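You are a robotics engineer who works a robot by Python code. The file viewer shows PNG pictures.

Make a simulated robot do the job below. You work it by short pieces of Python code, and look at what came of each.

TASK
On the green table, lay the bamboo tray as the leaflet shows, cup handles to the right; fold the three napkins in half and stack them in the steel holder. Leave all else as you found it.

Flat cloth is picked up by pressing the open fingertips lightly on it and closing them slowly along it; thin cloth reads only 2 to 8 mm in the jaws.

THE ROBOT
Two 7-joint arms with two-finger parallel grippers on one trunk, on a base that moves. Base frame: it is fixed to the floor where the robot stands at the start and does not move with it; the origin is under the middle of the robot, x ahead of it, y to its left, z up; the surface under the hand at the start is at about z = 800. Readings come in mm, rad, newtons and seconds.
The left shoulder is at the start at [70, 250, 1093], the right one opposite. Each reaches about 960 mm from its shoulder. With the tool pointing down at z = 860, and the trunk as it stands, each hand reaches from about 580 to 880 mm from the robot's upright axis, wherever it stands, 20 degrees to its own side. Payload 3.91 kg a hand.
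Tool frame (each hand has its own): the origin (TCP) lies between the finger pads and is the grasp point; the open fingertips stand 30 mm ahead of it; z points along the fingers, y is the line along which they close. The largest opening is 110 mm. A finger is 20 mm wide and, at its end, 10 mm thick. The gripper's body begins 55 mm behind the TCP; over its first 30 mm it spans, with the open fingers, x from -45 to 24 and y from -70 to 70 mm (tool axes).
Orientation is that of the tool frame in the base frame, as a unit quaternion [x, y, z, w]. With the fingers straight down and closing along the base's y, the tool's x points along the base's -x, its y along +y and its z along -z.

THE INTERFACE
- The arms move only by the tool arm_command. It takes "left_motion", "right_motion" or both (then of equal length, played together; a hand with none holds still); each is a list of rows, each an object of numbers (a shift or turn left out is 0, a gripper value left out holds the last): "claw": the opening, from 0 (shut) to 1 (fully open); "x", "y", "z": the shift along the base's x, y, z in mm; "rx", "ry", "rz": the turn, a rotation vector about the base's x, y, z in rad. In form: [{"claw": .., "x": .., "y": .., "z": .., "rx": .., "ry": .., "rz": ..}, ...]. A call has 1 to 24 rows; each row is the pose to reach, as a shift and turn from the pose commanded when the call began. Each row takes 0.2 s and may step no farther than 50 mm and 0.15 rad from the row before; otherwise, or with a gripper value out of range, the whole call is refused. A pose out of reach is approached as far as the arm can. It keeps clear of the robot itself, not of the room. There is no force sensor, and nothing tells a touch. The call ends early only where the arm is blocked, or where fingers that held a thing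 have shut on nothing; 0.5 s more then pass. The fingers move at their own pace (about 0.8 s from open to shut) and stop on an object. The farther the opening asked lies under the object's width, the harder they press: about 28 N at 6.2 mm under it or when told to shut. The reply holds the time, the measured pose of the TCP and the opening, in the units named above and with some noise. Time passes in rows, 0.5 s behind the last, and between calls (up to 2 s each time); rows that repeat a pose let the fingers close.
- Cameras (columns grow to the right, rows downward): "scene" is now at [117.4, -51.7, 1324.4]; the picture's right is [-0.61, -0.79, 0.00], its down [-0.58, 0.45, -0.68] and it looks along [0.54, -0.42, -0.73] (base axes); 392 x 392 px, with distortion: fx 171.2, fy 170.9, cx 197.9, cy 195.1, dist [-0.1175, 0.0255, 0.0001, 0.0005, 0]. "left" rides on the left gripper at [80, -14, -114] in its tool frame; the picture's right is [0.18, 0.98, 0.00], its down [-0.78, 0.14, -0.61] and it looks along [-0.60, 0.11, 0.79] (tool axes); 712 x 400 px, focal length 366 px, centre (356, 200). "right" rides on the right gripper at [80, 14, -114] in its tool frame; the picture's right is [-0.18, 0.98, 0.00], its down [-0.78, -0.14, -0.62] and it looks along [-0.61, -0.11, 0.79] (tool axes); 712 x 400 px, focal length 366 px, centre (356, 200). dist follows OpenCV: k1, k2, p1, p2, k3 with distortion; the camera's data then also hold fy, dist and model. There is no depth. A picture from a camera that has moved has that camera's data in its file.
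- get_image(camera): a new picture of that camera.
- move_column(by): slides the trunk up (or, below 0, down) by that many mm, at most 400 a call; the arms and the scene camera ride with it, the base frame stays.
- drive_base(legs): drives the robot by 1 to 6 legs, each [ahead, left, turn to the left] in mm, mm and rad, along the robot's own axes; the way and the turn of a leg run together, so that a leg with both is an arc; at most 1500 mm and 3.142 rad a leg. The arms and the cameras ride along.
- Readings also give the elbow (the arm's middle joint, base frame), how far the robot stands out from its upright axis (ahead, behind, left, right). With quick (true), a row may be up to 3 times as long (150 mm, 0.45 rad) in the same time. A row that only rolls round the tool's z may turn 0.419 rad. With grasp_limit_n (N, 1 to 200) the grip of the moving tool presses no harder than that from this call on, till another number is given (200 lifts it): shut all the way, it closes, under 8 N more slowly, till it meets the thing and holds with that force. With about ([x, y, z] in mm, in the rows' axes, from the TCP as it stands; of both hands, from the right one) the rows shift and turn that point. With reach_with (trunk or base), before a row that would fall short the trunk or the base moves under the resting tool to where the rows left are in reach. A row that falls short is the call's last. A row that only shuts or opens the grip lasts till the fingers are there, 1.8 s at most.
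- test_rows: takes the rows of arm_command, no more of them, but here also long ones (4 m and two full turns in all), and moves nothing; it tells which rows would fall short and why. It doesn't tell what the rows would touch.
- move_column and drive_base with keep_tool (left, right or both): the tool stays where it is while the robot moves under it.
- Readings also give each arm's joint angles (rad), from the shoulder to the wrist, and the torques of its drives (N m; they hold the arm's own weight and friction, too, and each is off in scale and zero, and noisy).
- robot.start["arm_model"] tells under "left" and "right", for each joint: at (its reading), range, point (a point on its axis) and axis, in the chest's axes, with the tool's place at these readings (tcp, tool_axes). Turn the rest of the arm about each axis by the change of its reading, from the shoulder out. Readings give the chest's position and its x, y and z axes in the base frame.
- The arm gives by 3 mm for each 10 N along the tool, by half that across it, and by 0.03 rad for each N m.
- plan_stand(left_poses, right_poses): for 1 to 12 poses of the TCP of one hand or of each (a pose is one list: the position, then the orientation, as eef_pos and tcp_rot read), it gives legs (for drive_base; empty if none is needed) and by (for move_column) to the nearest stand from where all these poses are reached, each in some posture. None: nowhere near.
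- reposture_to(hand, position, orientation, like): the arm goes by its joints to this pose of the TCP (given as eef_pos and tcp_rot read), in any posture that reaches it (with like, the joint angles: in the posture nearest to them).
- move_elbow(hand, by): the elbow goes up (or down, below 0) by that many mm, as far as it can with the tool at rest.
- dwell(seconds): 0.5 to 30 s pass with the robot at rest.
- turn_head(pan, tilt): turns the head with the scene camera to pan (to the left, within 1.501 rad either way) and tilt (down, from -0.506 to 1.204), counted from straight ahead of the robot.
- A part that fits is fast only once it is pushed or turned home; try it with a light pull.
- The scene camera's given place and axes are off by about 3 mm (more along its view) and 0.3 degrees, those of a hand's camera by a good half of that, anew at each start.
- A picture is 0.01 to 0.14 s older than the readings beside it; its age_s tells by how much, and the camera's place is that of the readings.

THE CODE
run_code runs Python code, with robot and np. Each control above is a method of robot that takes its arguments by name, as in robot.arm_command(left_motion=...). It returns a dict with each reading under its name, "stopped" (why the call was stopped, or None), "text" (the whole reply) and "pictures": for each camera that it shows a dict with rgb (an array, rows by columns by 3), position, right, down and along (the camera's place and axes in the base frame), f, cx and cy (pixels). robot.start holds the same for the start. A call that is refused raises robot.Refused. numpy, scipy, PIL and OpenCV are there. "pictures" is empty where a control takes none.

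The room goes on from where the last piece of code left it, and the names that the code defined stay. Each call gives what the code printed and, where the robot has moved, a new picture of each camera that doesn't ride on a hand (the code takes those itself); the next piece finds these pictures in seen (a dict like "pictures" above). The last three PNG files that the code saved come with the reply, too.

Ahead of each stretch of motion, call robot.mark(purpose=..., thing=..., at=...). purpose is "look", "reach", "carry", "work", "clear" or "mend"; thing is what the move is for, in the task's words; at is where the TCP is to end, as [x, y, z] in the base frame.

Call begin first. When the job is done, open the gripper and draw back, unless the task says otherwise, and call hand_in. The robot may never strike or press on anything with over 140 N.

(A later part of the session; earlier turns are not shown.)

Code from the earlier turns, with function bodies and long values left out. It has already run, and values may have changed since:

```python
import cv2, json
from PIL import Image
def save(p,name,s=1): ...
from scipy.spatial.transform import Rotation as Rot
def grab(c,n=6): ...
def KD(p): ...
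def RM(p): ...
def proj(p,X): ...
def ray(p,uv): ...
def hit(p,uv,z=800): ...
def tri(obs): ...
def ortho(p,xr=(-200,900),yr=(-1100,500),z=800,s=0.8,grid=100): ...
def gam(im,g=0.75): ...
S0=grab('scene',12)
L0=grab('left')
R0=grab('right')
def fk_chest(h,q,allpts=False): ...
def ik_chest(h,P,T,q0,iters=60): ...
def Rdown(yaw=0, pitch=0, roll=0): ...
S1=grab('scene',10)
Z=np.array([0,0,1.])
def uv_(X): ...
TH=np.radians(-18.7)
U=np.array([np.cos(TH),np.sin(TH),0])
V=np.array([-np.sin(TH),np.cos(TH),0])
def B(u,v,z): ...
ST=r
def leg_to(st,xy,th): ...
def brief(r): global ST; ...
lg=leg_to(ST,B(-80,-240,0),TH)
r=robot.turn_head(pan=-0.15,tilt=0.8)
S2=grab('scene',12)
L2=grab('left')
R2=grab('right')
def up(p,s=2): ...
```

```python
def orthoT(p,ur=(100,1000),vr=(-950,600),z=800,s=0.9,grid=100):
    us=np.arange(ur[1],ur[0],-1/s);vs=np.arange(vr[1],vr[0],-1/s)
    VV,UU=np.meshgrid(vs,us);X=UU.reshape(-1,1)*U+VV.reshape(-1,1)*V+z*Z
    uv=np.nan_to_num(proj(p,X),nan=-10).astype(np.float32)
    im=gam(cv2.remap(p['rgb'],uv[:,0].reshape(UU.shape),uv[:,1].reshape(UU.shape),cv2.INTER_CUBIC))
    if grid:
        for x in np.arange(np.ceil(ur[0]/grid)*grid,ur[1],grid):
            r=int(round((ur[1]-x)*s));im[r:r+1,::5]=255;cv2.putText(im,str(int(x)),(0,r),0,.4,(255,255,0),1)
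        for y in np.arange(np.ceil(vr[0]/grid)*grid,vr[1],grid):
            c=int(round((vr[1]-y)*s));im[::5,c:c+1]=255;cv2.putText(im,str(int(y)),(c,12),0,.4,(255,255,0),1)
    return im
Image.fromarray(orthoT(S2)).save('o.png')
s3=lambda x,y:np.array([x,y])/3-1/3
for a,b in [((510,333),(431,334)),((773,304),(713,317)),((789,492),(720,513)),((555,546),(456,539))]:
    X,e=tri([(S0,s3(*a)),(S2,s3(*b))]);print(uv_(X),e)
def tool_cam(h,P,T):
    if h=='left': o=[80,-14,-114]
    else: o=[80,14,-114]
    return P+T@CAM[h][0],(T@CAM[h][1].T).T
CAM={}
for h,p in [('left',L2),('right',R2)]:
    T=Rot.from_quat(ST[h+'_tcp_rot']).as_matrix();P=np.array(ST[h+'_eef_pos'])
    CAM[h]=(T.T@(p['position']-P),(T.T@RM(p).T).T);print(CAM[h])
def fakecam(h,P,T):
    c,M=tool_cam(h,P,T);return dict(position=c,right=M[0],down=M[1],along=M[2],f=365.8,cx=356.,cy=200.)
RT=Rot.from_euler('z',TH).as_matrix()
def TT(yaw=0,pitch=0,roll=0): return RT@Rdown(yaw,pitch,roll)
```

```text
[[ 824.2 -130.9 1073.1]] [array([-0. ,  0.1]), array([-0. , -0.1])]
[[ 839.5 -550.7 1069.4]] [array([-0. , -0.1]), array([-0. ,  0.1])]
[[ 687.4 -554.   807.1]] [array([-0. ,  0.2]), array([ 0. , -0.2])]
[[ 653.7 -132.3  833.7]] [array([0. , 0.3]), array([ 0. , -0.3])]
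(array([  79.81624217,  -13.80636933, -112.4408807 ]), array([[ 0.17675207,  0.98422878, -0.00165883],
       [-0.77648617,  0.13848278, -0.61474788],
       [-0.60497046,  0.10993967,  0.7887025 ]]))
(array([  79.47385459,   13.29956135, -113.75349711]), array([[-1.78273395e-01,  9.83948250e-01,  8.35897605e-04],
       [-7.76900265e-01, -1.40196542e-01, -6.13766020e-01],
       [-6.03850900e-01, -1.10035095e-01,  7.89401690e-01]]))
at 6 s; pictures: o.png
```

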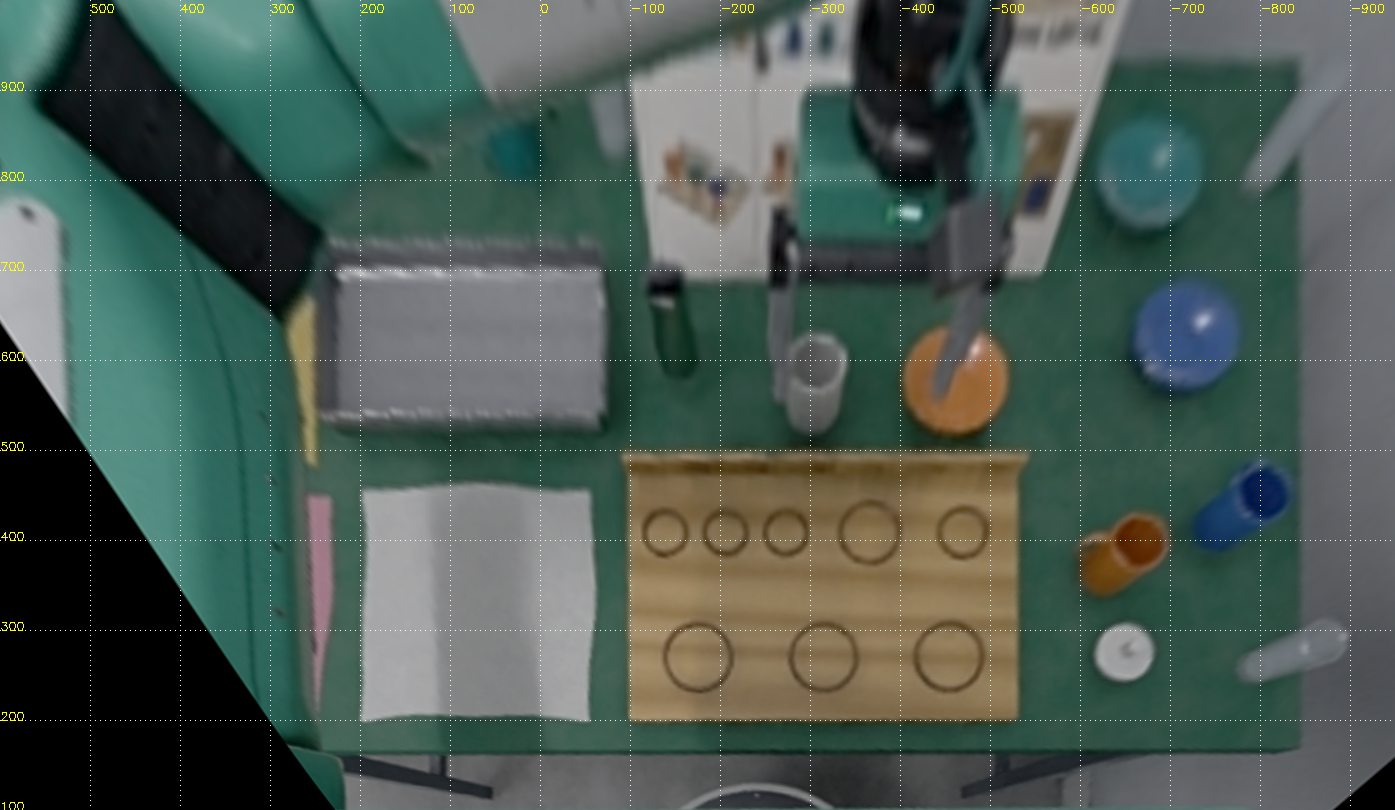

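```python
from scipy.spatial.transform import Slerp
CMD={}
def sync(hs=('left','right')):
    for h in hs:
        CMD[h]=[np.array(ST[h+'_eef_pos'],float),Rot.from_quat(ST[h+'_tcp_rot']).as_matrix(),CMD.get(h,[0,0,1.0])[2]]
sync()
def dense(h,wps,blend=40,n=60):
    # wps: list of (P,T,claw[,vmax]); returns dense samples with rounded corners
    Ps=[CMD[h][0]];Ts=[CMD[h][1]];Cs=[CMD[h][2]];Vs=[None]
    for w in wps:
        Ps.append(np.array(w[0],float) if w[0] is not None else Ps[-1]);Ts.append(w[1] if w[1] is not None else Ts[-1])
        Cs.append(w[2] if len(w)>2 and w[2] is not None else Cs[-1]);Vs.append(w[3] if len(w)>3 else 45)
    N=len(Ps)-1;s=np.linspace(0,N,N*n+1)
    P=np.array([np.interp(s,np.arange(N+1),np.array(Ps)[:,k]) for k in range(3)]).T
    P0=P.copy()
    for i in range(1,N):
        la=np.linalg.norm(Ps[i]-Ps[i-1]);lb=np.linalg.norm(Ps[i+1]-Ps[i])
        if min(la,lb)<1: continue
        d=min(blend,.45*la,.45*lb);fa=d/la;fb=d/lb
        A=Ps[i]+(Ps[i-1]-Ps[i])*fa;C=Ps[i]+(Ps[i+1]-Ps[i])*fb
        m=(s>=i-fa)&(s<=i+fb);t=np.where(s[m]<i,.5*(s[m]-i+fa)/fa,.5+.5*(s[m]-i)/fb)[:,None]
        P[m]=(1-t)**2*A+2*t*(1-t)*Ps[i]+t*t*C
    R=Slerp(np.arange(N+1),Rot.from_matrix(np.array(Ts)))(s)
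    C=np.interp(s,np.arange(N+1),Cs)
    vm=np.array(Vs[1:],float)[np.minimum((s[1:]-1e-9).astype(int),N-1)]
    dp=np.linalg.norm(np.diff(P,axis=0),axis=1);dr=(R[1:]*R[:-1].inv()).magnitude()
    cost=np.maximum.reduce([dp/vm,dr/0.138,np.abs(np.diff(C))/0.25,np.full(len(dp),1e-6)])
    return P,R,C,np.r_[0,np.cumsum(cost)]
def sample(D,nrows=None,ease=True):
    P,R,C,c=D;L=c[-1]
    if nrows is None: nrows=int(np.ceil(L+(1.0 if ease else 0)))
    w=np.ones(nrows)
    if ease and nrows>2: w[0]=w[-1]=0.5
    t=np.cumsum(w)/w.sum()*L
    idx=np.interp(t,c,np.arange(len(c)))
    Pn=np.array([np.interp(idx,np.arange(len(c)),P[:,k]) for k in range(3)]).T
    Rn=Slerp(np.arange(len(c)),R)(np.clip(idx,0,len(c)-1)).as_matrix();Cn=np.interp(idx,np.arange(len(c)),C)
    return [(Pn[i],Rn[i],Cn[i]) for i in range(nrows)]
def mkrows(h,poses):
    P0,T0,c0=CMD[h];rows=[]
    for P,T,c in poses:
        d=P-P0;rv=Rot.from_matrix(T@T0.T).as_rotvec()
        rows.append(dict(x=float(d[0]),y=float(d[1]),z=float(d[2]),rx=float(rv[0]),ry=float(rv[1]),rz=float(rv[2]),claw=float(np.clip(c,0,1))))
    return rows
def plan(left=None,right=None,blend=40):
    D={h:dense(h,w,blend) for h,w in [('left',left),('right',right)] if w}
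    n=max(int(np.ceil(d[3][-1]+1)) for d in D.values())
    return {h:sample(d,n) for h,d in D.items()}
def test(pl):
    kw={}
    for h,p in pl.items():
        if len(p)>24: p=[p[int(round(i))] for i in np.linspace(0,len(p)-1,24)]
        kw[h+'_motion']=mkrows(h,p)
    return robot.test_rows(**kw)['text']
def run(pl,**kw):
    n=len(next(iter(pl.values())));k=int(np.ceil(n/24));cuts=np.round(np.linspace(0,n,k+1)).astype(int)
    for a,b in zip(cuts[:-1],cuts[1:]):
        r=robot.arm_command(**{h+'_motion':mkrows(h,p[a:b]) for h,p in pl.items()},**kw)
        for h,p in pl.items(): CMD[h]=[p[b-1][0].copy(),p[b-1][1].copy(),p[b-1][2]]
        if r['stopped']:
            print(r['text']);brief(r);sync(list(pl));return r
    brief(r)
    for h in pl:
        e=np.array(r[h+'_eef_pos'])-CMD[h][0];a=(Rot.from_quat(r[h+'_tcp_rot'])*Rot.from_matrix(CMD[h][1]).inv()).magnitude()
        print('  err',h,uv_(e)[0],round(a,3),'rows',n)
    return r
def go(left=None,right=None,blend=40,force=False,**kw):
    pl=plan(left,right,blend);t=test(pl)
    if 'every row is in reach' not in t and not force:
        print('NOT RUN:',t);raise RuntimeError('reach')
    return run(pl,**kw)
LEAF=np.array([B(690,-131,800),B(690,-552,800),B(832,-552,1071),B(832,-131,1071)])
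T=TT(-3,38);P=B(550,-400,1075)
print(proj(fakecam('left',P,T),LEAF).round())
robot.mark(purpose='look',thing='leaflet',at=P.tolist())
go(left=[(P,T,1)])
L3=grab('left',8);Image.fromarray(up(L3)).save('l.png')
```

```text
[[645.  -7.]
 [209. -80.]
 [196. 236.]
 [562. 279.]]
t 7.3 stopped None base [-151.7, -202.0, -0.319] chest z 1093.0
  left uvz [ 550.3 -400.3 1075.3] w 110.0 q [1.831, -0.051, -1.527, 1.41, -1.974, 1.532, -1.737] elb [ 374.3  -26.4 1197.1]
  right uvz [ 324.2 -803.6 1028.6] w 110.0 q [0.365, 1.984, -0.34, 1.929, 1.95, -1.482, 0.206] elb [ -45.8 -856.1 1244.9]
  err left [ 0.3 -0.3  0.3] 0.007 rows 6
at 7 s; pictures: scene, l.png
```

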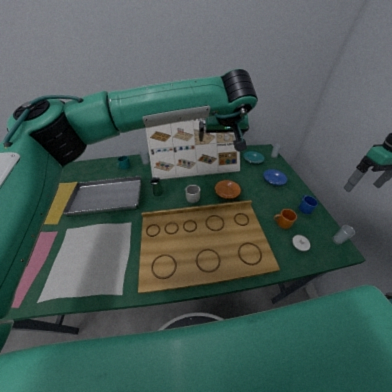

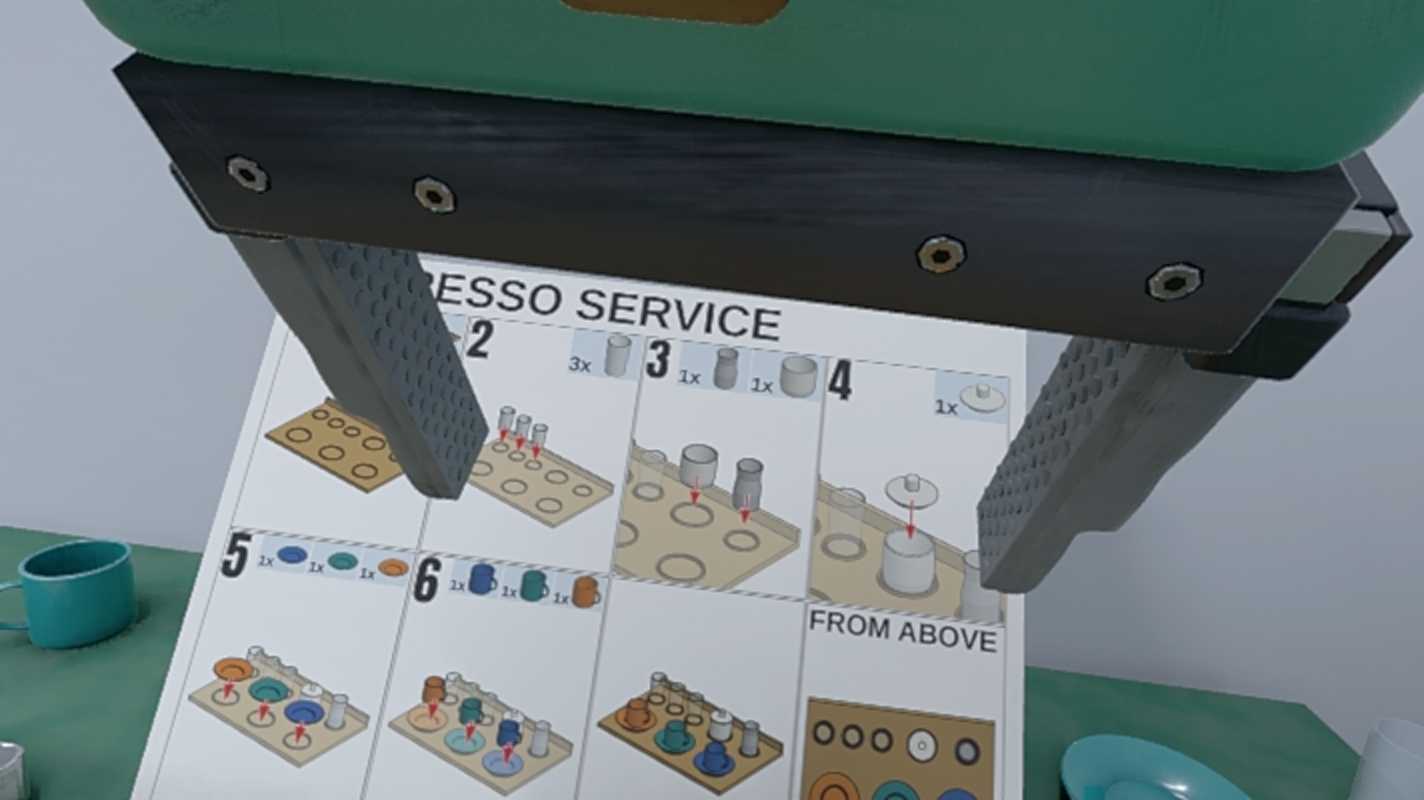

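```python
def crop(p,x0,y0,x1,y1,s,flip=False,g=0.8):
    im=p['rgb'][::-1,::-1] if flip else p['rgb']
    return gam(cv2.resize(im[y0:y1,x0:x1],None,fx=s,fy=s,interpolation=cv2.INTER_CUBIC),g)
Image.fromarray(crop(L3,215,155,515,315,5,True,1.1)).save('a.png')
Image.fromarray(crop(L3,85,262,515,400,3.6,True,1.1)).save('b.png')
S3=grab('scene',16)
Image.fromarray(crop(S3,100,130,370,300,5.5,False,.7)).save('c.png')
```

```text
at 7 s; pictures: a.png, b.png, c.png
```

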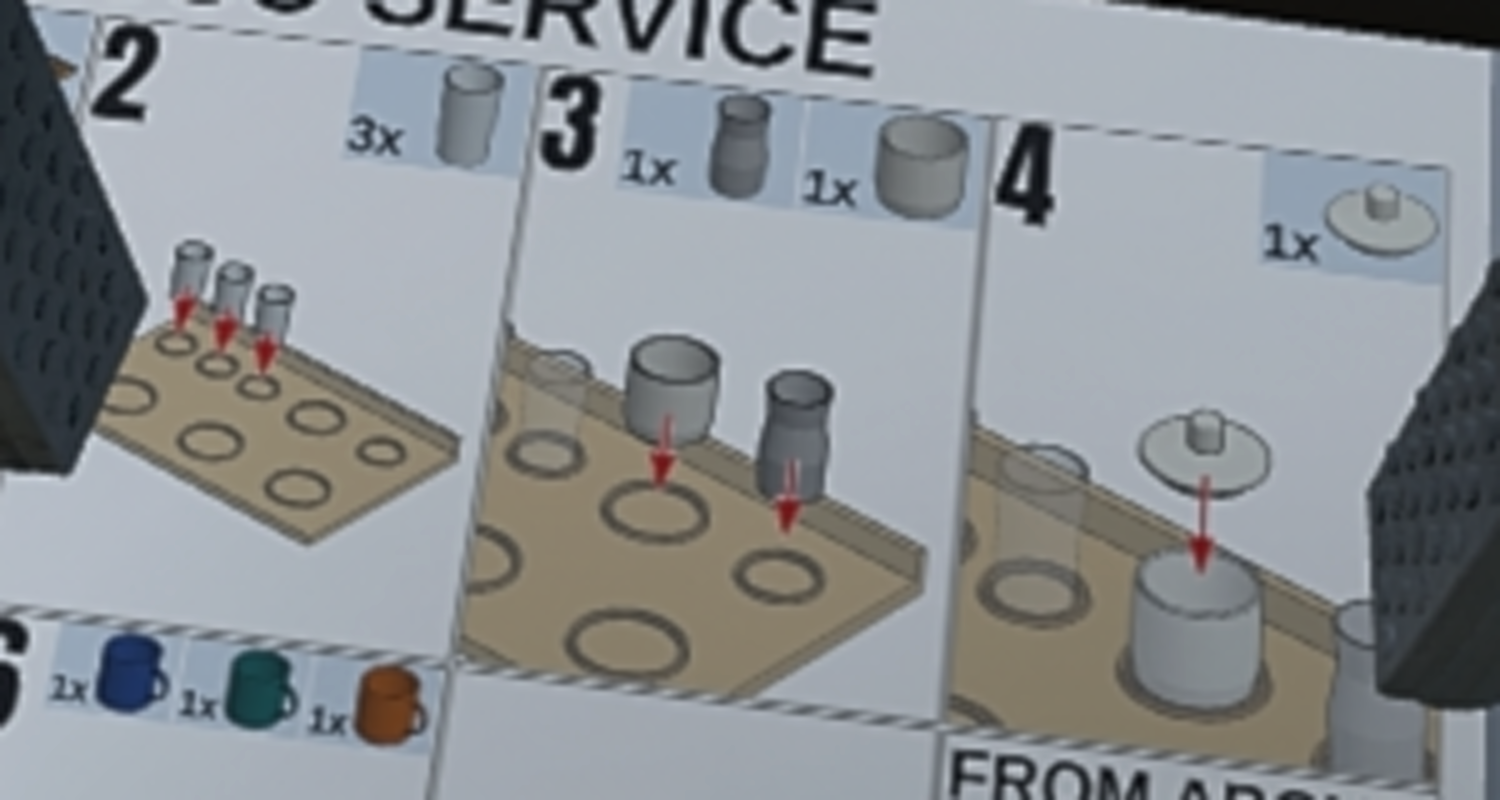

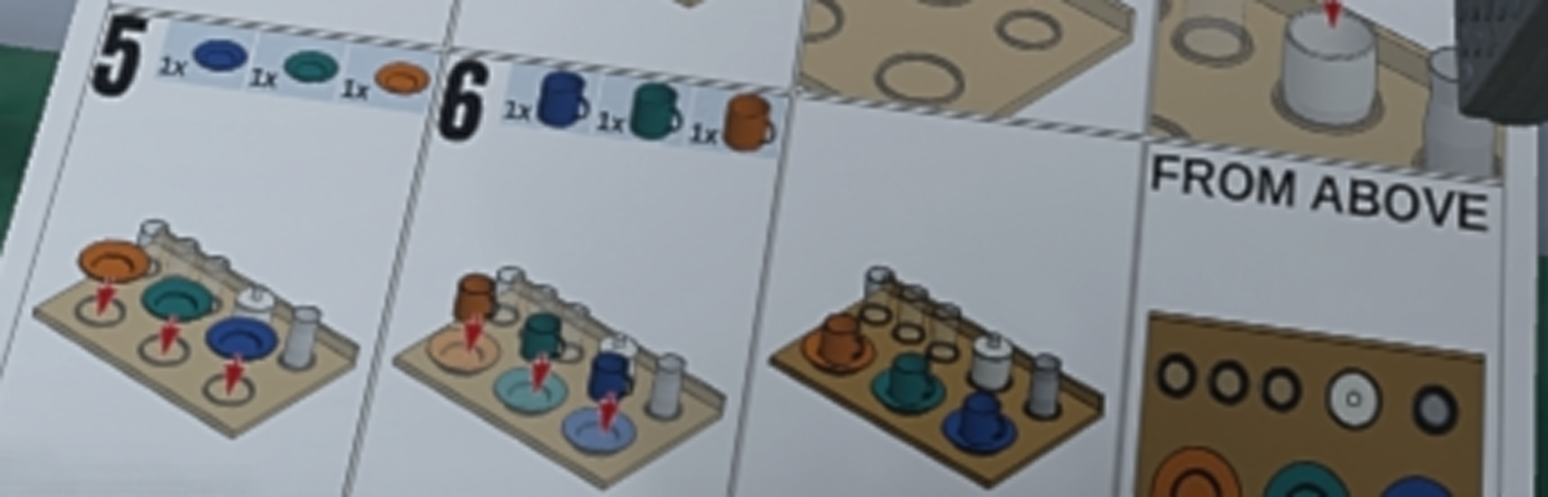

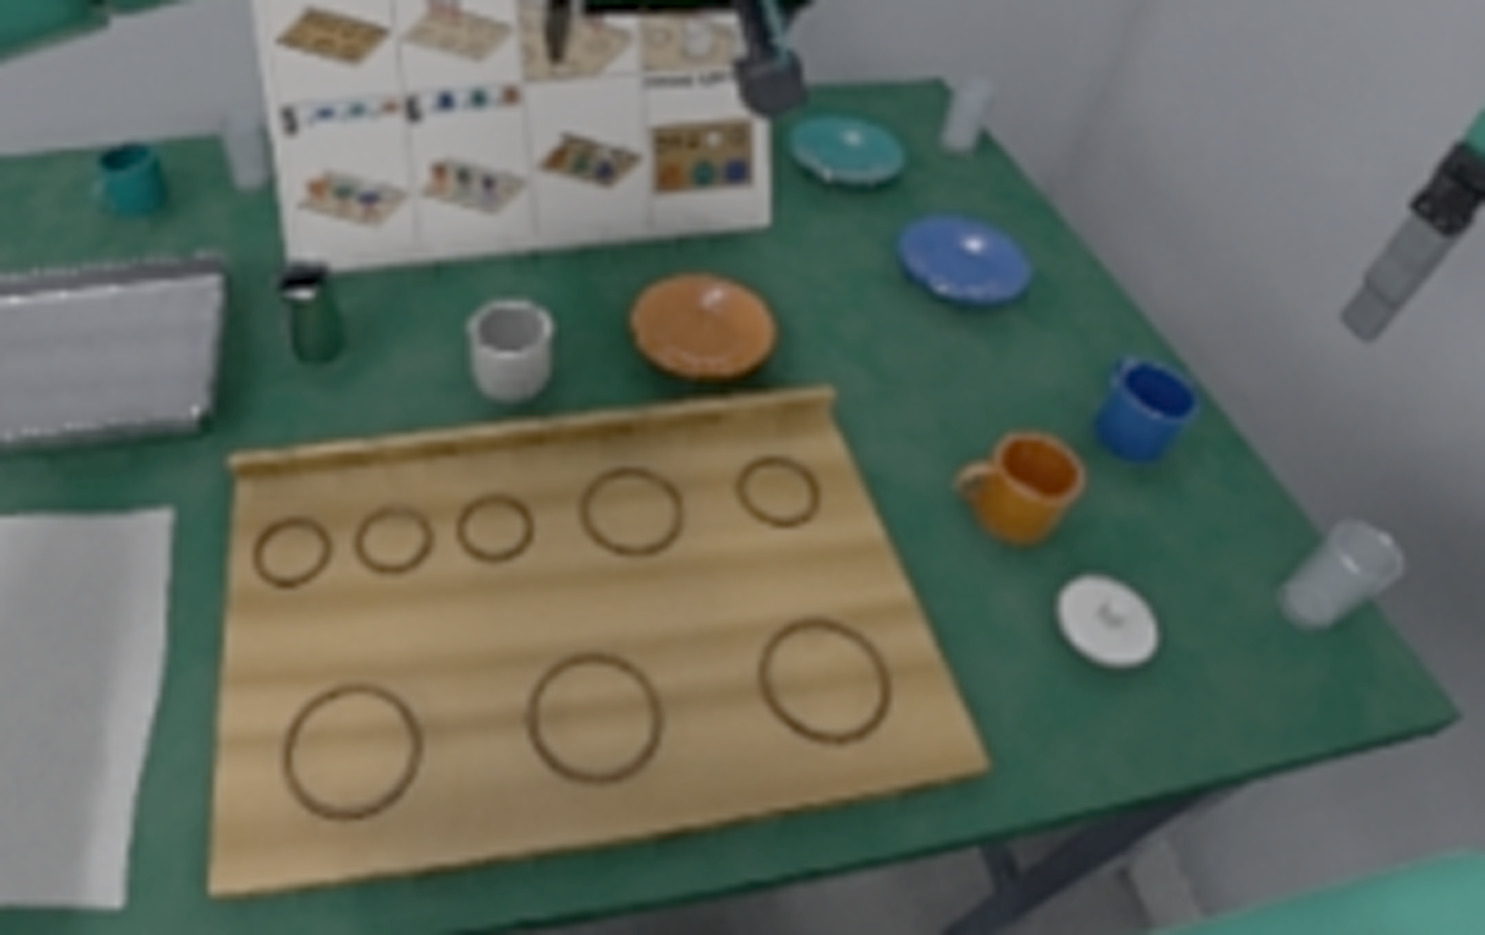

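```python
from scipy.ndimage import map_coordinates, gaussian_filter
from scipy.optimize import minimize
def circ(u,v,z,r,n=90,a0=0,a1=2*np.pi):
    a=np.linspace(a0,a1,n,endpoint=False);return (u+r*np.cos(a))[:,None]*U+(v+r*np.sin(a))[:,None]*V+z*Z
def samp(img,uv): return map_coordinates(img,[uv[:,1],uv[:,0]],order=1,mode='nearest')
def ringfit(p,u,v,z,r,sig=0.7):
    g=gaussian_filter(p['rgb'][...,0].astype(float),sig)
    f=lambda x:samp(g,proj(p,circ(x[0],x[1],z,x[2]))).mean()
    best=min([minimize(f,[u+du,v+dv,r],method='Nelder-Mead',options=dict(initial_simplex=np.array([u+du,v+dv,r])+np.r_[np.zeros((1,3)),np.eye(3)*2])) for du in(-4,0,4) for dv in (-4,0,4)],key=lambda s:s.fun)
    return best.x.round(1)
rings0=[(408,-139,24),(408,-205,24),(408,-272,24),(408,-365,33),(408,-468,27),(270,-175,37),(270,-314,37),(270,-453,37)]
for z in [805,810,815]:
    print(z)
    for i,(u,v,rr) in enumerate(rings0):
        print(i,ringfit(S3,u,v,z,rr),ringfit(S0,u,v,z,rr) if i<5 else '',ringfit(L2,u,v,z,rr,2.5) if i<3 else '')
def overlay(p,curves,box=None,s=4,flip=False,g=.75):
    H,W=p['rgb'].shape[:2]
    if box is None: box=(0,0,W,H)
    x0,y0,x1,y1=[int(round(b)) for b in box];x0=max(x0,0);y0=max(y0,0);x1=min(x1,W);y1=min(y1,H)
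    im=gam(cv2.resize(p['rgb'][y0:y1,x0:x1],None,fx=s,fy=s,interpolation=cv2.INTER_CUBIC),g).copy()
    for c in curves:
        for q in (proj(p,c)-[x0,y0]+.5)*s-.5:
            if np.isfinite(q).all() and abs(q).max()<1e5: cv2.circle(im,(int(round(q[0])),int(round(q[1]))),1,(255,0,0),-1)
    return im[::-1,::-1].copy() if flip else im
def around(p,X,hw,hh=None):
    c=proj(p,X)[0];hh=hh or hw;return (c[0]-hw,c[1]-hh,c[0]+hw,c[1]+hh)
def tile(ims,name,cols=None):
    cols=cols or len(ims);h=max(i.shape[0] for i in ims);w=max(i.shape[1] for i in ims);rows=-(-len(ims)//cols)
    o=np.zeros((h*rows,w*cols,3),np.uint8)
    for k,i in enumerate(ims): o[k//cols*h:k//cols*h+i.shape[0],k%cols*w:k%cols*w+i.shape[1]]=i
    Image.fromarray(o).save(name)
def show(p,u,v,cs,size=450,span=160,n=36):
    X=B(u,v,np.mean([c[0] for c in cs]));d=(X-p['position'])@p['along'];hw=span/2*p['f']/d
    if p['f']<200: hw*=0.8
    b=around(p,X,hw)
    if b[2]<2 or b[3]<2 or b[0]>p['rgb'].shape[1]-2 or b[1]>p['rgb'].shape[0]-2: return np.zeros((10,10,3),np.uint8)
    return overlay(p,[circ(u,v,z,r,n) for z,r in cs],b,max(1,int(round(size/2/hw))),flip=p['f']>200)
G=[(800,18),(880,20)]
tile([show(p,840,-78,G) for p in (S0,S1,S3)]+[show(p,805,-795,G) for p in (S0,S1,S3)]+[show(S3,258,-795,G),show(L3,805,-795,G),show(R0,805,-795,G)],'a.png',3)
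```

```text
805
0 [ 405.2 -139.5   22.9] [ 404.1 -145.3   22.9] [ 401.  -143.4   23.3]
1 [ 405.1 -205.9   22.6] [ 404.2 -212.1   22.5] [ 400.6 -210.6   23.1]
2 [ 404.5 -273.1   22.8] [ 404.3 -278.9   22.5] [ 400.8 -277.9   22.9]
3 [ 404.7 -364.8   31.9] [ 404.2 -370.8   31.9] 
4 [ 405.2 -467.7   25.4] [ 404.7 -473.7   25.5] 
5 [ 267.6 -176.1   36.2]  
6 [ 268.2 -313.8   36.1]  
7 [ 268.4 -452.1   36.4]  
810
0 [ 401.8 -140.6   22.7] [ 330.9 -121.9   53.1] [ 399.9 -146.8   22.9]
1 [ 401.7 -206.3   22.3] [ 401.5 -210.1   22.3] [ 399.5 -212.9   22.7]
2 [ 401.1 -272.9   22.6] [ 401.6 -276.3   22.3] [ 399.7 -279.    22.5]
3 [ 401.3 -363.7   31.6] [ 401.5 -367.3   31.6] 
4 [ 401.8 -465.6   25.2] [ 402.1 -469.3   25.3] 
5 [ 265.6 -176.9   35.9]  
6 [ 266.1 -313.2   35.8]  
7 [ 266.4 -450.2   36.1]  
815
0 [ 420.2 -131.6    0. ] [458.4 -87.7   0. ] [513.4 -91.8  -0. ]
1 [ 398.4 -206.7   22.1] [ 398.9 -208.2   22.1] [ 398.4 -215.1   22.3]
2 [ 397.8 -272.7   22.4] [ 399.  -273.7   22.1] [ 398.6 -280.2   22.1]
3 [ 397.9 -362.6   31.3] [ 398.9 -363.9   31.3] 
4 [ 421.9 -458.6   -0. ] [ 399.4 -464.8   25. ] 
5 [ 263.5 -177.6   35.5]  
6 [ 264.1 -312.6   35.5]  
7 [ 264.3 -448.2   35.7]
at 7 s; pictures: a.png
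```

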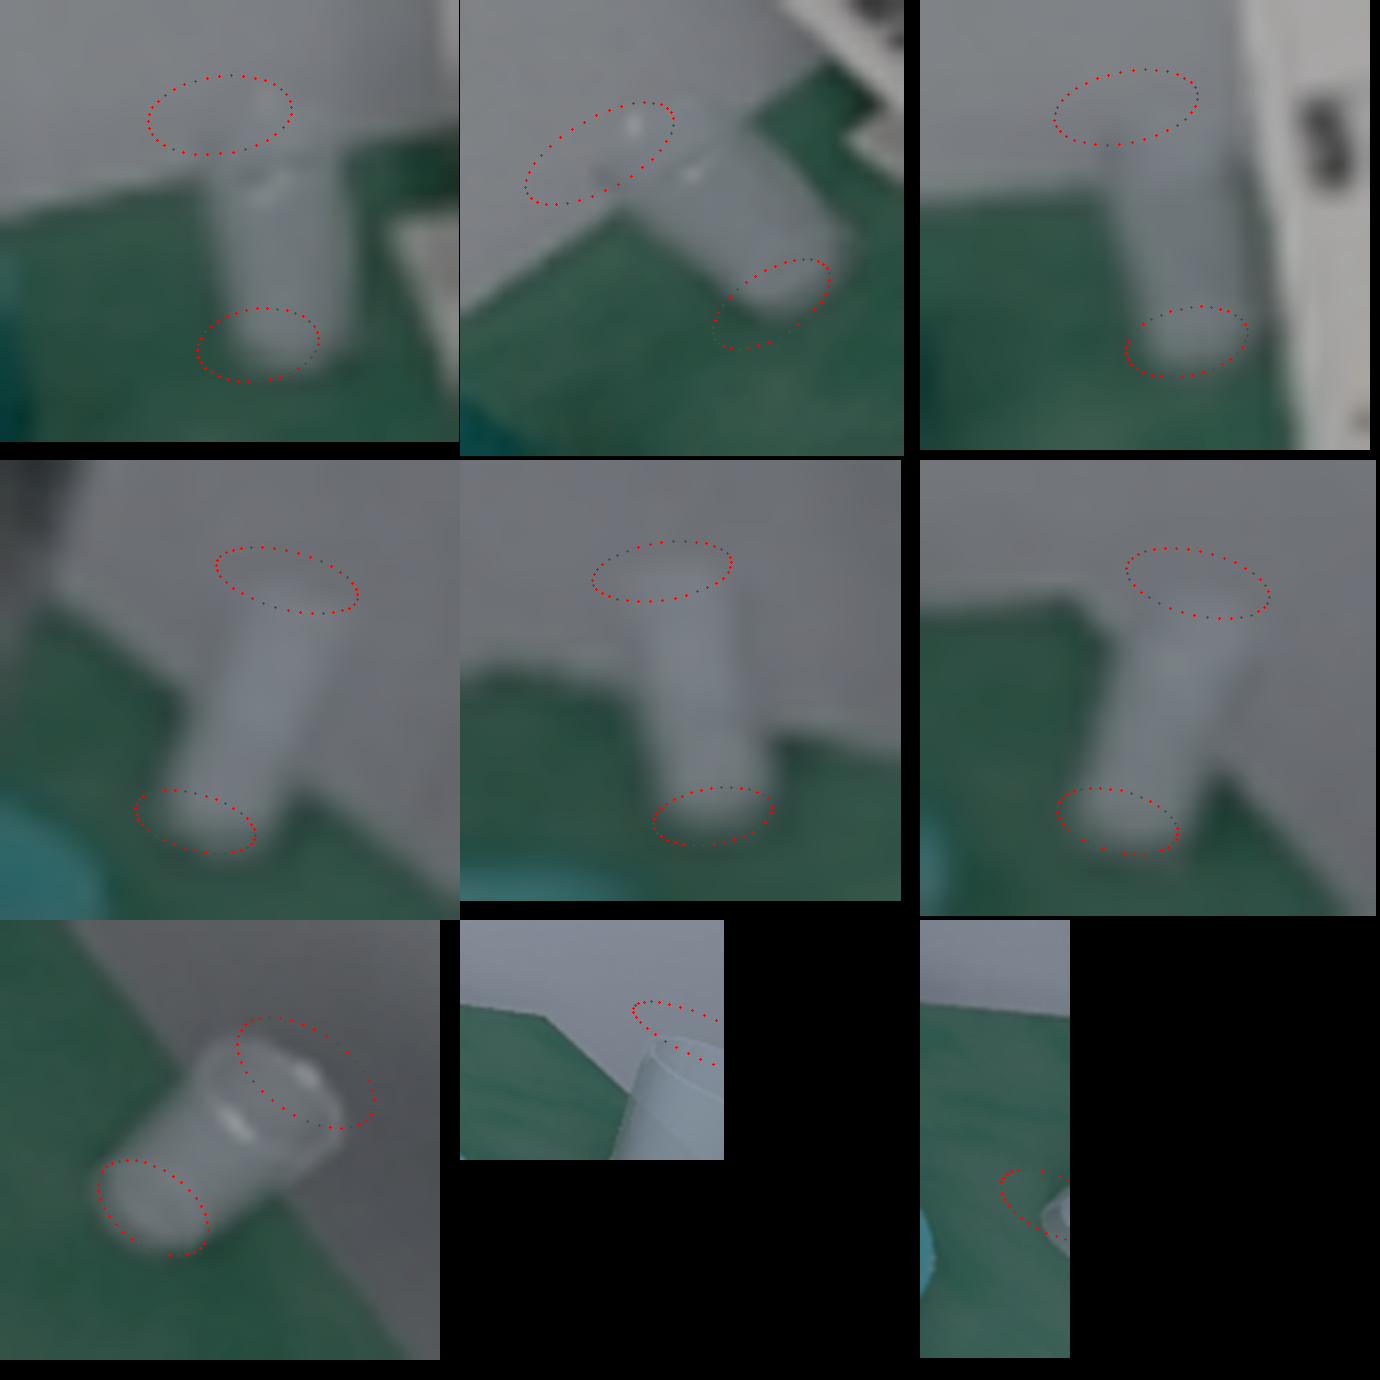

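```python
def edgefit(views,x0,free=(0,1,2,3),sig=0.8,d=1.2,arcs=None,n=120):
    # x=(u,v,z,r); maximise colour step across the circle
    gs=[np.stack([gaussian_filter(np.log(p['rgb'][...,k].astype(float)+15),sig) for k in range(3)],-1) for p in views]
    x0=np.array(x0,float);free=list(free)
    def f(y):
        x=x0.copy();x[free]=y;tot=0
        for i,(p,g) in enumerate(zip(views,gs)):
            a=arcs[i] if arcs and arcs[i] else (0,360)
            q=proj(p,circ(*x,n,np.radians(a[0]),np.radians(a[1])));t=np.gradient(q,axis=0);nn=np.c_[t[:,1],-t[:,0]];nn/=np.linalg.norm(nn,axis=1)[:,None]+1e-9
            ok=(q[:,0]>2)&(q[:,1]>2)&(q[:,0]<g.shape[1]-3)&(q[:,1]<g.shape[0]-3)
            e=np.sqrt(sum((samp(g[...,k],q+d*nn)-samp(g[...,k],q-d*nn))**2 for k in range(3)))
            tot+=(e*ok).mean()
        return -tot
    rs=np.random.RandomState(0);best=None
    for k in range(6):
        y=x0[free]+(rs.randn(len(free))*1.5 if k else 0)
        s=minimize(f,y,method='Nelder-Mead',options=dict(initial_simplex=y+np.r_[np.zeros((1,len(free))),np.eye(len(free))*1.5],xatol=.02,fatol=1e-5))
        if best is None or s.fun<best.fun:best=s
    x=x0.copy();x[free]=best.x;return x.round(1)
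for z in [812,818,824]:
    print(z,'teal',edgefit([R0],(795,-672,z,55),(0,1,3)),'orange',edgefit([R0],(565,-462,z,55),(0,1,3)),edgefit([L2],(565,-462,z,55),(0,1,3)),edgefit([S3],(565,-458,z,55),(0,1,3)),edgefit([S0],(565,-462,z,55),(0,1,3)))
o=edgefit([R0,L2,S3,S0],(565,-462,818,55));print(o)
bw=edgefit([R0,L2],(538,-305,850,27));print('bowl',bw)
tile([show(p,o[0],o[1],[(o[2],o[3])],700,180) for p in (R0,L2)]+[show(p,bw[0],bw[1],[(bw[2],bw[3]),(800,bw[3]-2)],700,140) for p in (R0,L2)],'a.png',2)
```

```text
812 teal [ 749.5 -625.4  812.    -0. ] orange [ 558.4 -462.6  812.    56.2] [ 565.5 -461.8  812.    56.9] [ 567.1 -456.   812.    57.3] [ 566.8 -462.   812.    58. ]
818 teal [ 774.1 -669.6  818.    55.5] orange [ 557.  -461.9  818.    55.2] [ 560.7 -459.4  818.    55.8] [ 561.1 -453.6  818.    56.7] [ 561.7 -456.7  818.    57.3]
824 teal [ 768.7 -665.   824.    54.5] orange [ 600.3 -480.9  824.     5.8] [ 555.9 -456.9  824.    54.6] [ 555.1 -451.2  824.    56. ] [ 556.5 -451.4  824.    56.7]
[ 563.4 -460.5  814.4   56.4]
bowl [ 542.8 -309.2  853.3   27.6]
at 7 s; pictures: a.png
```

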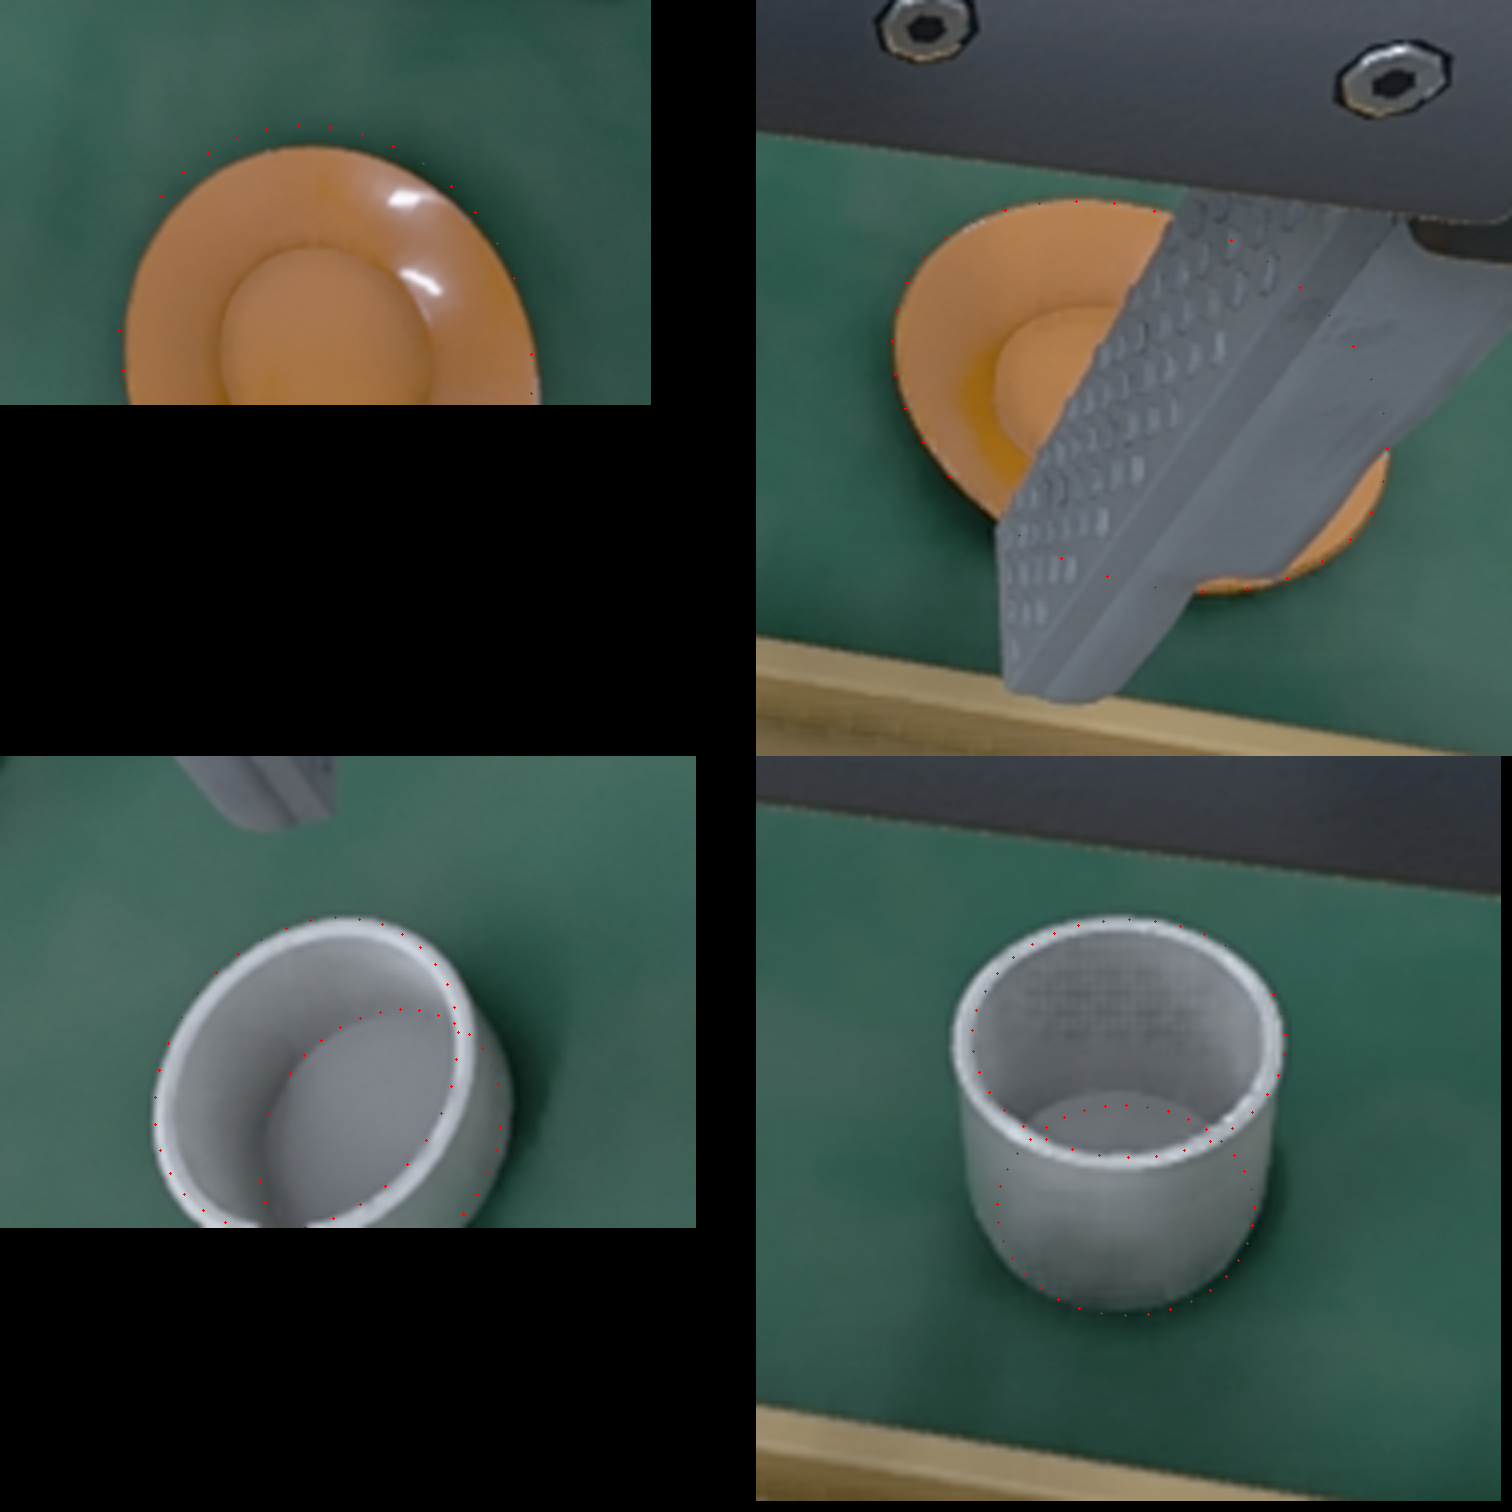

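```python
def seg(a,b,n=15): return np.linspace(a,b,n)
def toolcam(h):
    c,M=CAM[h];return dict(position=c,right=M[0],down=M[1],along=M[2],f=365.8,cx=356.,cy=200.)
CAM['left']=(np.array([80,-14,-114.]),CAM['left'][1]);CAM['right']=(np.array([80,14,-114.]),CAM['right'][1])
# true told offsets, averaged over a few readings
for h in ['left','right']:
    cs=[];Ms=[]
    for i in range(12):
        r=robot.get_image(camera=h);p=r['pictures'][h]
        if h+'_eef_pos' not in r: r=ST
        T=Rot.from_quat(r[h+'_tcp_rot']).as_matrix();cs.append(T.T@(p['position']-np.array(r[h+'_eef_pos'])));Ms.append((T.T@RM(p).T).T)
    print(h,np.mean(cs,0),np.std(cs,0),np.mean(Ms,0).round(4),list(r.keys())[:6])
    CAM[h]=(np.mean(cs,0),np.mean(Ms,0))
ims=[]
for h,p in [('left',L2),('right',R2)]:
    q=toolcam(h);q['rgb']=p['rgb']
    for sg in (1,-1):
        cs=[seg([10,55*sg,-30],[10,55*sg,30]),seg([-10,55*sg,-30],[-10,55*sg,30]),seg([-10,55*sg,30],[10,55*sg,30],6),seg([10,55*sg,30],[10,65*sg,30],5),seg([10,65*sg,10],[10,65*sg,30],6)]
        ims.append(overlay(q,cs,around(q,[0,58*sg,5],70),5,True))
tile(ims,'a.png',2)
```

```text
left [  80.48935982  -13.85364523 -112.64847744] [1.42108547e-14 0.00000000e+00 2.84217094e-14] [[ 0.1792  0.9838 -0.0013]
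 [-0.7764  0.1407 -0.6143]
 [-0.6041  0.1111  0.789 ]] ['stopped', 'text', 'clock', 'left_eef_pos', 'left_tcp_rot', 'left_gripper_width']
right [  79.50677329   13.39384967 -113.65336683] [1.42108547e-14 0.00000000e+00 0.00000000e+00] [[-0.1781  0.984   0.0011]
 [-0.777  -0.1399 -0.6138]
 [-0.6038 -0.1102  0.7895]] ['stopped', 'text', 'clock', 'left_eef_pos', 'left_tcp_rot', 'left_gripper_width']
at 7 s; pictures: a.png
```

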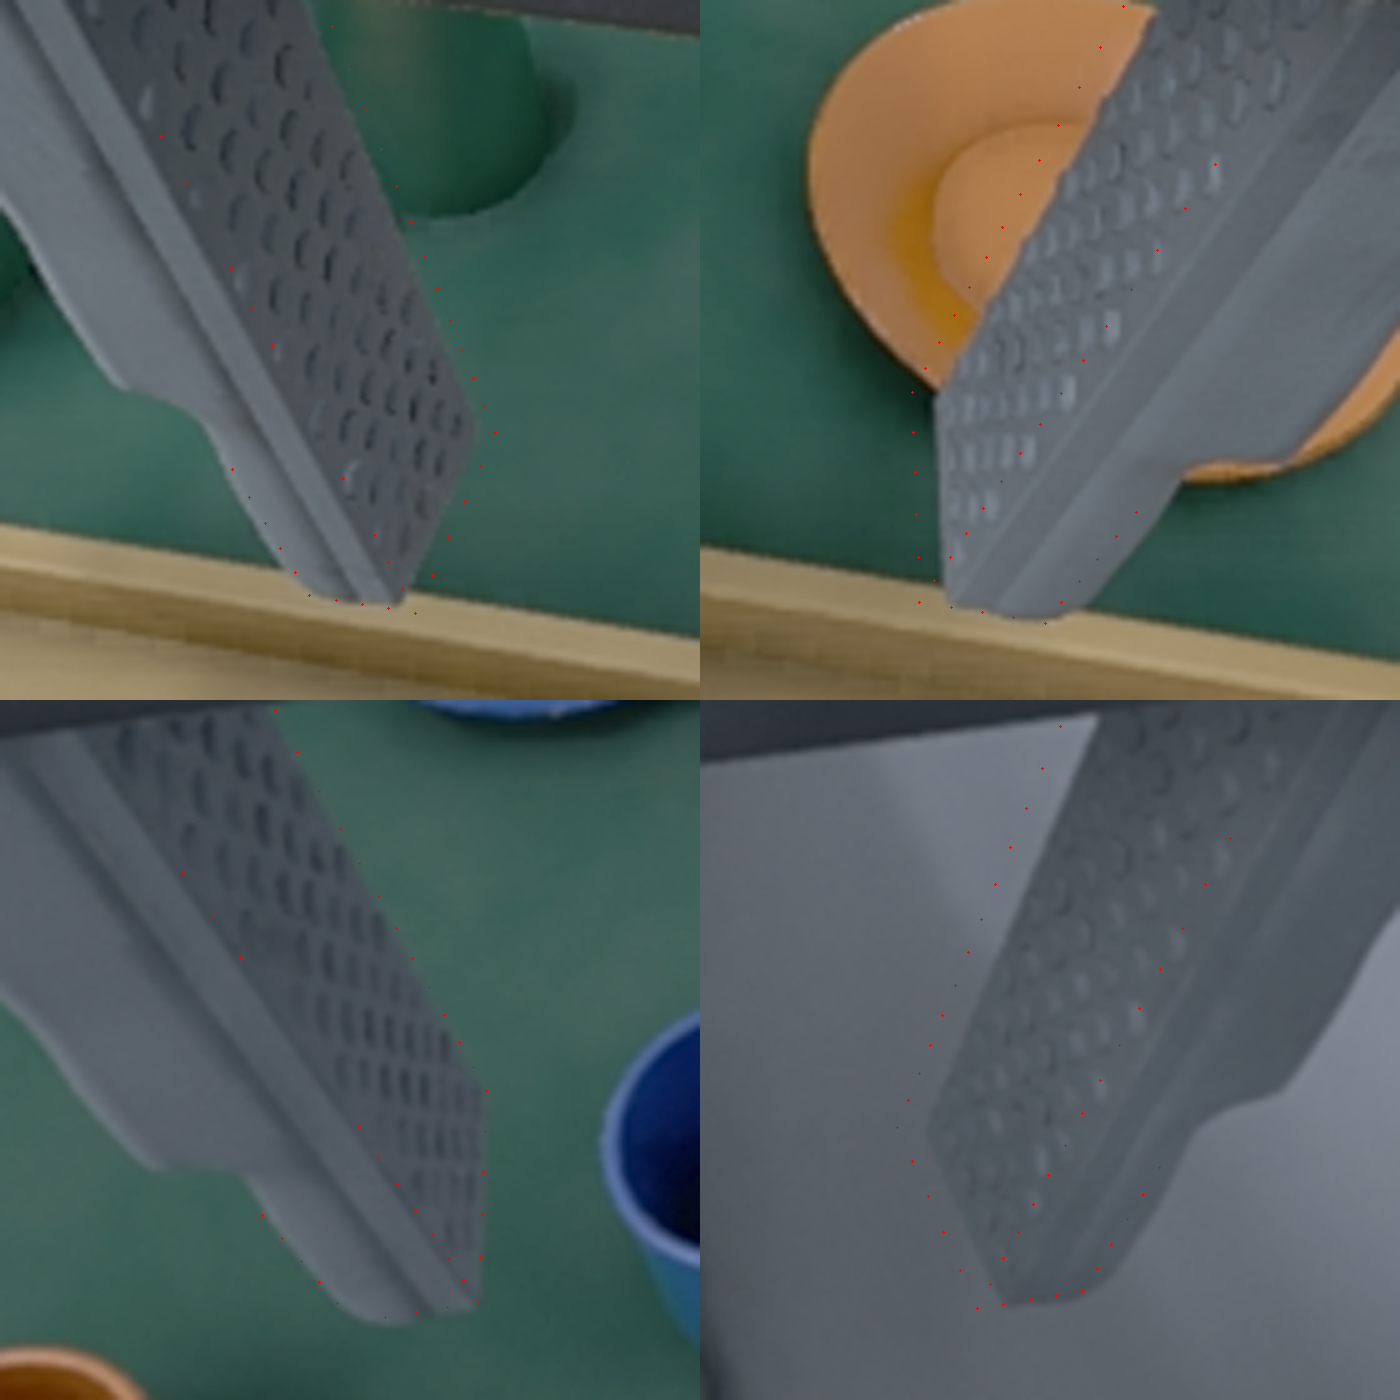

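```python
def boxpts(x0,x1,y0,y1,z0,z1,st=6):
    g=[np.linspace(a,b,max(2,int(np.ceil(abs(b-a)/st))+1)) for a,b in((x0,x1),(y0,y1),(z0,z1))]
    X=np.stack(np.meshgrid(*g,indexing='ij'),-1).reshape(-1,3)
    m=np.zeros(len(X),bool)
    for k in range(3): m|=(X[:,k]==g[k][0])|(X[:,k]==g[k][-1])
    return X[m]
def handpts(h,claw):
    w=claw*55;sy=-14 if h=='left' else 14
    fing=np.vstack([boxpts(-10,10,s*w,s*(w+10),8,30,4) for s in(1,-1)]+[boxpts(-10,10,s*w,s*(w+16),-55,8,5) for s in(1,-1)])
    a=np.linspace(0,2*np.pi,20);wr=np.vstack([np.c_[48*np.cos(a),48*np.sin(a),np.full(20,z)] for z in range(-240,-120,15)])
    body=np.vstack([boxpts(-45,24,-72,72,-125,-55,8),wr,boxpts(58,105,sy-22,sy+22,-150,-100,8)])
    return fing,body
OBJ=dict(gA=[840,-83,800,871,20],gB=[800,-800,800,871,20],gC=[258,-797,800,871,20],jug=[598,-157,800,878,22],bowl=[541,-309,800,854,29],lid=[272,-645,800,826,32],
 sO=[560,-460,800,821,56],sT=[772,-668,800,821,56],sB=[610,-708,800,821,56],cO=[362,-624,800,862,29],cB=[412,-752,800,862,29],cT=[828,26,800,862,29])
BOX=dict(table=[165,925,-850,560,760,800],tray=[198,482,-535,-100,800,808],trayback=[472,482,-535,-100,800,828],holder=[520,700,-75,245,800,828],foot=[690,900,-555,-131,800,806],wall=[-2000,2000,-1500,-1080,0,3000],wall2=[1000,2000,-1500,1500,0,3000])
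def dists(X):
    Q=np.c_[X@U,X@V,X[:,2]];d={}
    for k,(u,v,z0,z1,r) in OBJ.items():
        a=np.hypot(Q[:,0]-u,Q[:,1]-v)-r;b=np.maximum(z0-Q[:,2],Q[:,2]-z1)
        d[k]=(np.hypot(np.maximum(a,0),np.maximum(b,0))+np.minimum(np.maximum(a,b),0)).min()
    for k,b in BOX.items():
        q=np.maximum(np.array(b[::2])-Q,Q-np.array(b[1::2]));d[k]=(np.linalg.norm(np.maximum(q,0),axis=1)+np.minimum(q.max(1),0)).min()
    s=(Q[:,0]-690)*.464+(Q[:,2]-800)*.886;nn=-(Q[:,0]-690)*.886+(Q[:,2]-800)*.464
    q=np.c_[np.maximum(-s,s-308),np.abs(nn)-4,np.maximum(Q[:,1]+130,-556-Q[:,1])];d['leaflet']=(np.linalg.norm(np.maximum(q,0),axis=1)+np.minimum(q.max(1),0)).min()
    return d
def clear(pl,skip=(),thr=30,held={}):
    for h,ps in pl.items():
        best={}
        prev=CMD[h]
        for i,(P,T,c) in enumerate(ps):
            for f in (.5,1):
                Pm=prev[0]+(P-prev[0])*f;Tm=(Rot.from_rotvec(Rot.from_matrix(T@prev[1].T).as_rotvec()*f).as_matrix())@prev[1]
                parts=list(zip(('fing','body'),handpts(h,c)))+([('held',held[h])] if h in held else [])
                for nm,X in parts:
                    for k,v in dists(X@Tm.T+Pm).items():
                        if k in skip: continue
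                        if v<best.get((nm,k),(1e9,))[0]:best[(nm,k)]=(v,i)
            prev=(P,T,c)
        print(h,len(ps),'rows;',{f'{a}-{b}':(round(float(v[0])),v[1]) for (a,b),v in best.items() if v[0]<thr})
    if len(pl)==2 or True:
        n=len(next(iter(pl.values())));m=1e9
        for i in range(n):
            Xs=[]
            for h in('left','right'):
                P,T,c=pl[h][i] if h in pl else CMD[h];Xs.append(np.vstack(handpts(h,c))[::5]@T.T+P)
            from scipy.spatial import cKDTree
            m=min(m,cKDTree(Xs[0]).query(Xs[1])[0].min())
        print('hands apart',round(m))
pl=plan(left=[(B(560,-200,1060),TT(-10,36),.9),(B(680,10,985),TT(-35,32),.64)],right=[(B(256,-797,940),TT(0,0),.64)],blend=80)
clear(pl);print(test(pl))
P,T,c=pl['left'][-1];print(proj(fakecam('left',P,T),[B(840,-83,800),B(840,-83,870),B(828,26,830)]))
```

```text
left 12 rows; {}
right 12 rows; {}
hands apart 303
left hand would fall short: row 12 (row 12: joint 7 at its end (1 is at the shoulder); short by 17.0 mm and 0.035 rad; another posture of the arm reaches the last pose; with reach_with the robot looks for a place from which the rows are in reach)
[[359.50008624  89.70522374]
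 [352.92349556 149.79252769]
 [466.24093949  83.51368983]]
at 7 s; pictures: scene
```

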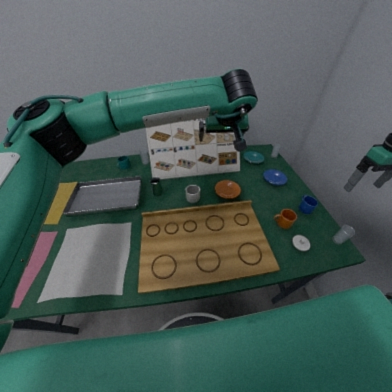

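```python
FL=np.diag([-1.,-1,1])
def TT2(yaw=0,pitch=0,roll=0): return TT(yaw,pitch,roll)@FL
def cl1(h,P,T,c,skip=(),thr=30):
    o={}
    for nm,X in zip(('f','b'),handpts(h,c)):
        for k,v in dists(X@T.T+P).items():
            if k not in skip and v<thr:o[nm+'-'+k]=round(float(v))
    return o
def wristd(h,P,T,ub,vb=-240,zc=1093):
    W=P-190*T[:,2];sh=B(ub+67,vb+(250 if h=='left' else -250),zc);return round(np.linalg.norm(W-sh))
for psi in(-20,-35,-50,-65):
    for phi in (30,45,55):
        P=B(840,-83,855);T=TT2(psi,phi)
        print(psi,phi,cl1('left',P,T,.6,('gA',)),cl1('left',P-60*T[:,2]+20*Z,T,.6,('gA',)),wristd('left',P,T,-79),wristd('left',P,T,0))
```

```text
-20 30 {'f-cT': 29, 'f-table': 24, 'f-foot': 19, 'b-cT': 18, 'b-leaflet': -4} {'f-leaflet': 15, 'b-leaflet': 0} 769 690
-20 45 {'f-cT': 25, 'f-table': 27, 'f-foot': 21, 'b-cT': 5, 'b-leaflet': -2} {'f-leaflet': 20, 'b-leaflet': 19} 735 657
-20 55 {'f-cT': 23, 'f-table': 30, 'f-foot': 24, 'b-cT': 1, 'b-leaflet': 1} {'f-leaflet': 22, 'b-leaflet': 27} 719 641
-35 30 {'f-table': 24, 'f-foot': 20, 'b-cT': 18, 'b-leaflet': 5} {'f-leaflet': 28, 'b-leaflet': 16} 779 700
-35 45 {'f-cT': 25, 'f-table': 27, 'f-foot': 21, 'b-cT': 0, 'b-leaflet': 11} {} 749 671
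-35 55 {'f-cT': 19, 'f-table': 30, 'f-foot': 24, 'b-cT': -12, 'b-leaflet': 15} {} 736 658
-50 30 {'f-table': 24, 'f-foot': 24, 'b-cT': 18, 'b-leaflet': 16} {} 795 716
-50 45 {'f-table': 27, 'f-foot': 23, 'b-cT': 0, 'b-leaflet': 24} {} 773 694
-50 55 {'f-cT': 21, 'f-table': 30, 'f-foot': 24, 'b-cT': -8, 'b-leaflet': 28} {} 763 686
-65 30 {'f-table': 24, 'f-foot': 28, 'b-cT': 20, 'b-leaflet': 27} {} 815 737
-65 45 {'f-table': 27, 'f-foot': 27, 'b-cT': 4} {} 802 724
-65 55 {'f-cT': 29, 'f-table': 30, 'f-foot': 27, 'b-cT': -3} {} 798 721
at 7 s; pictures: none, as the robot has not moved
```

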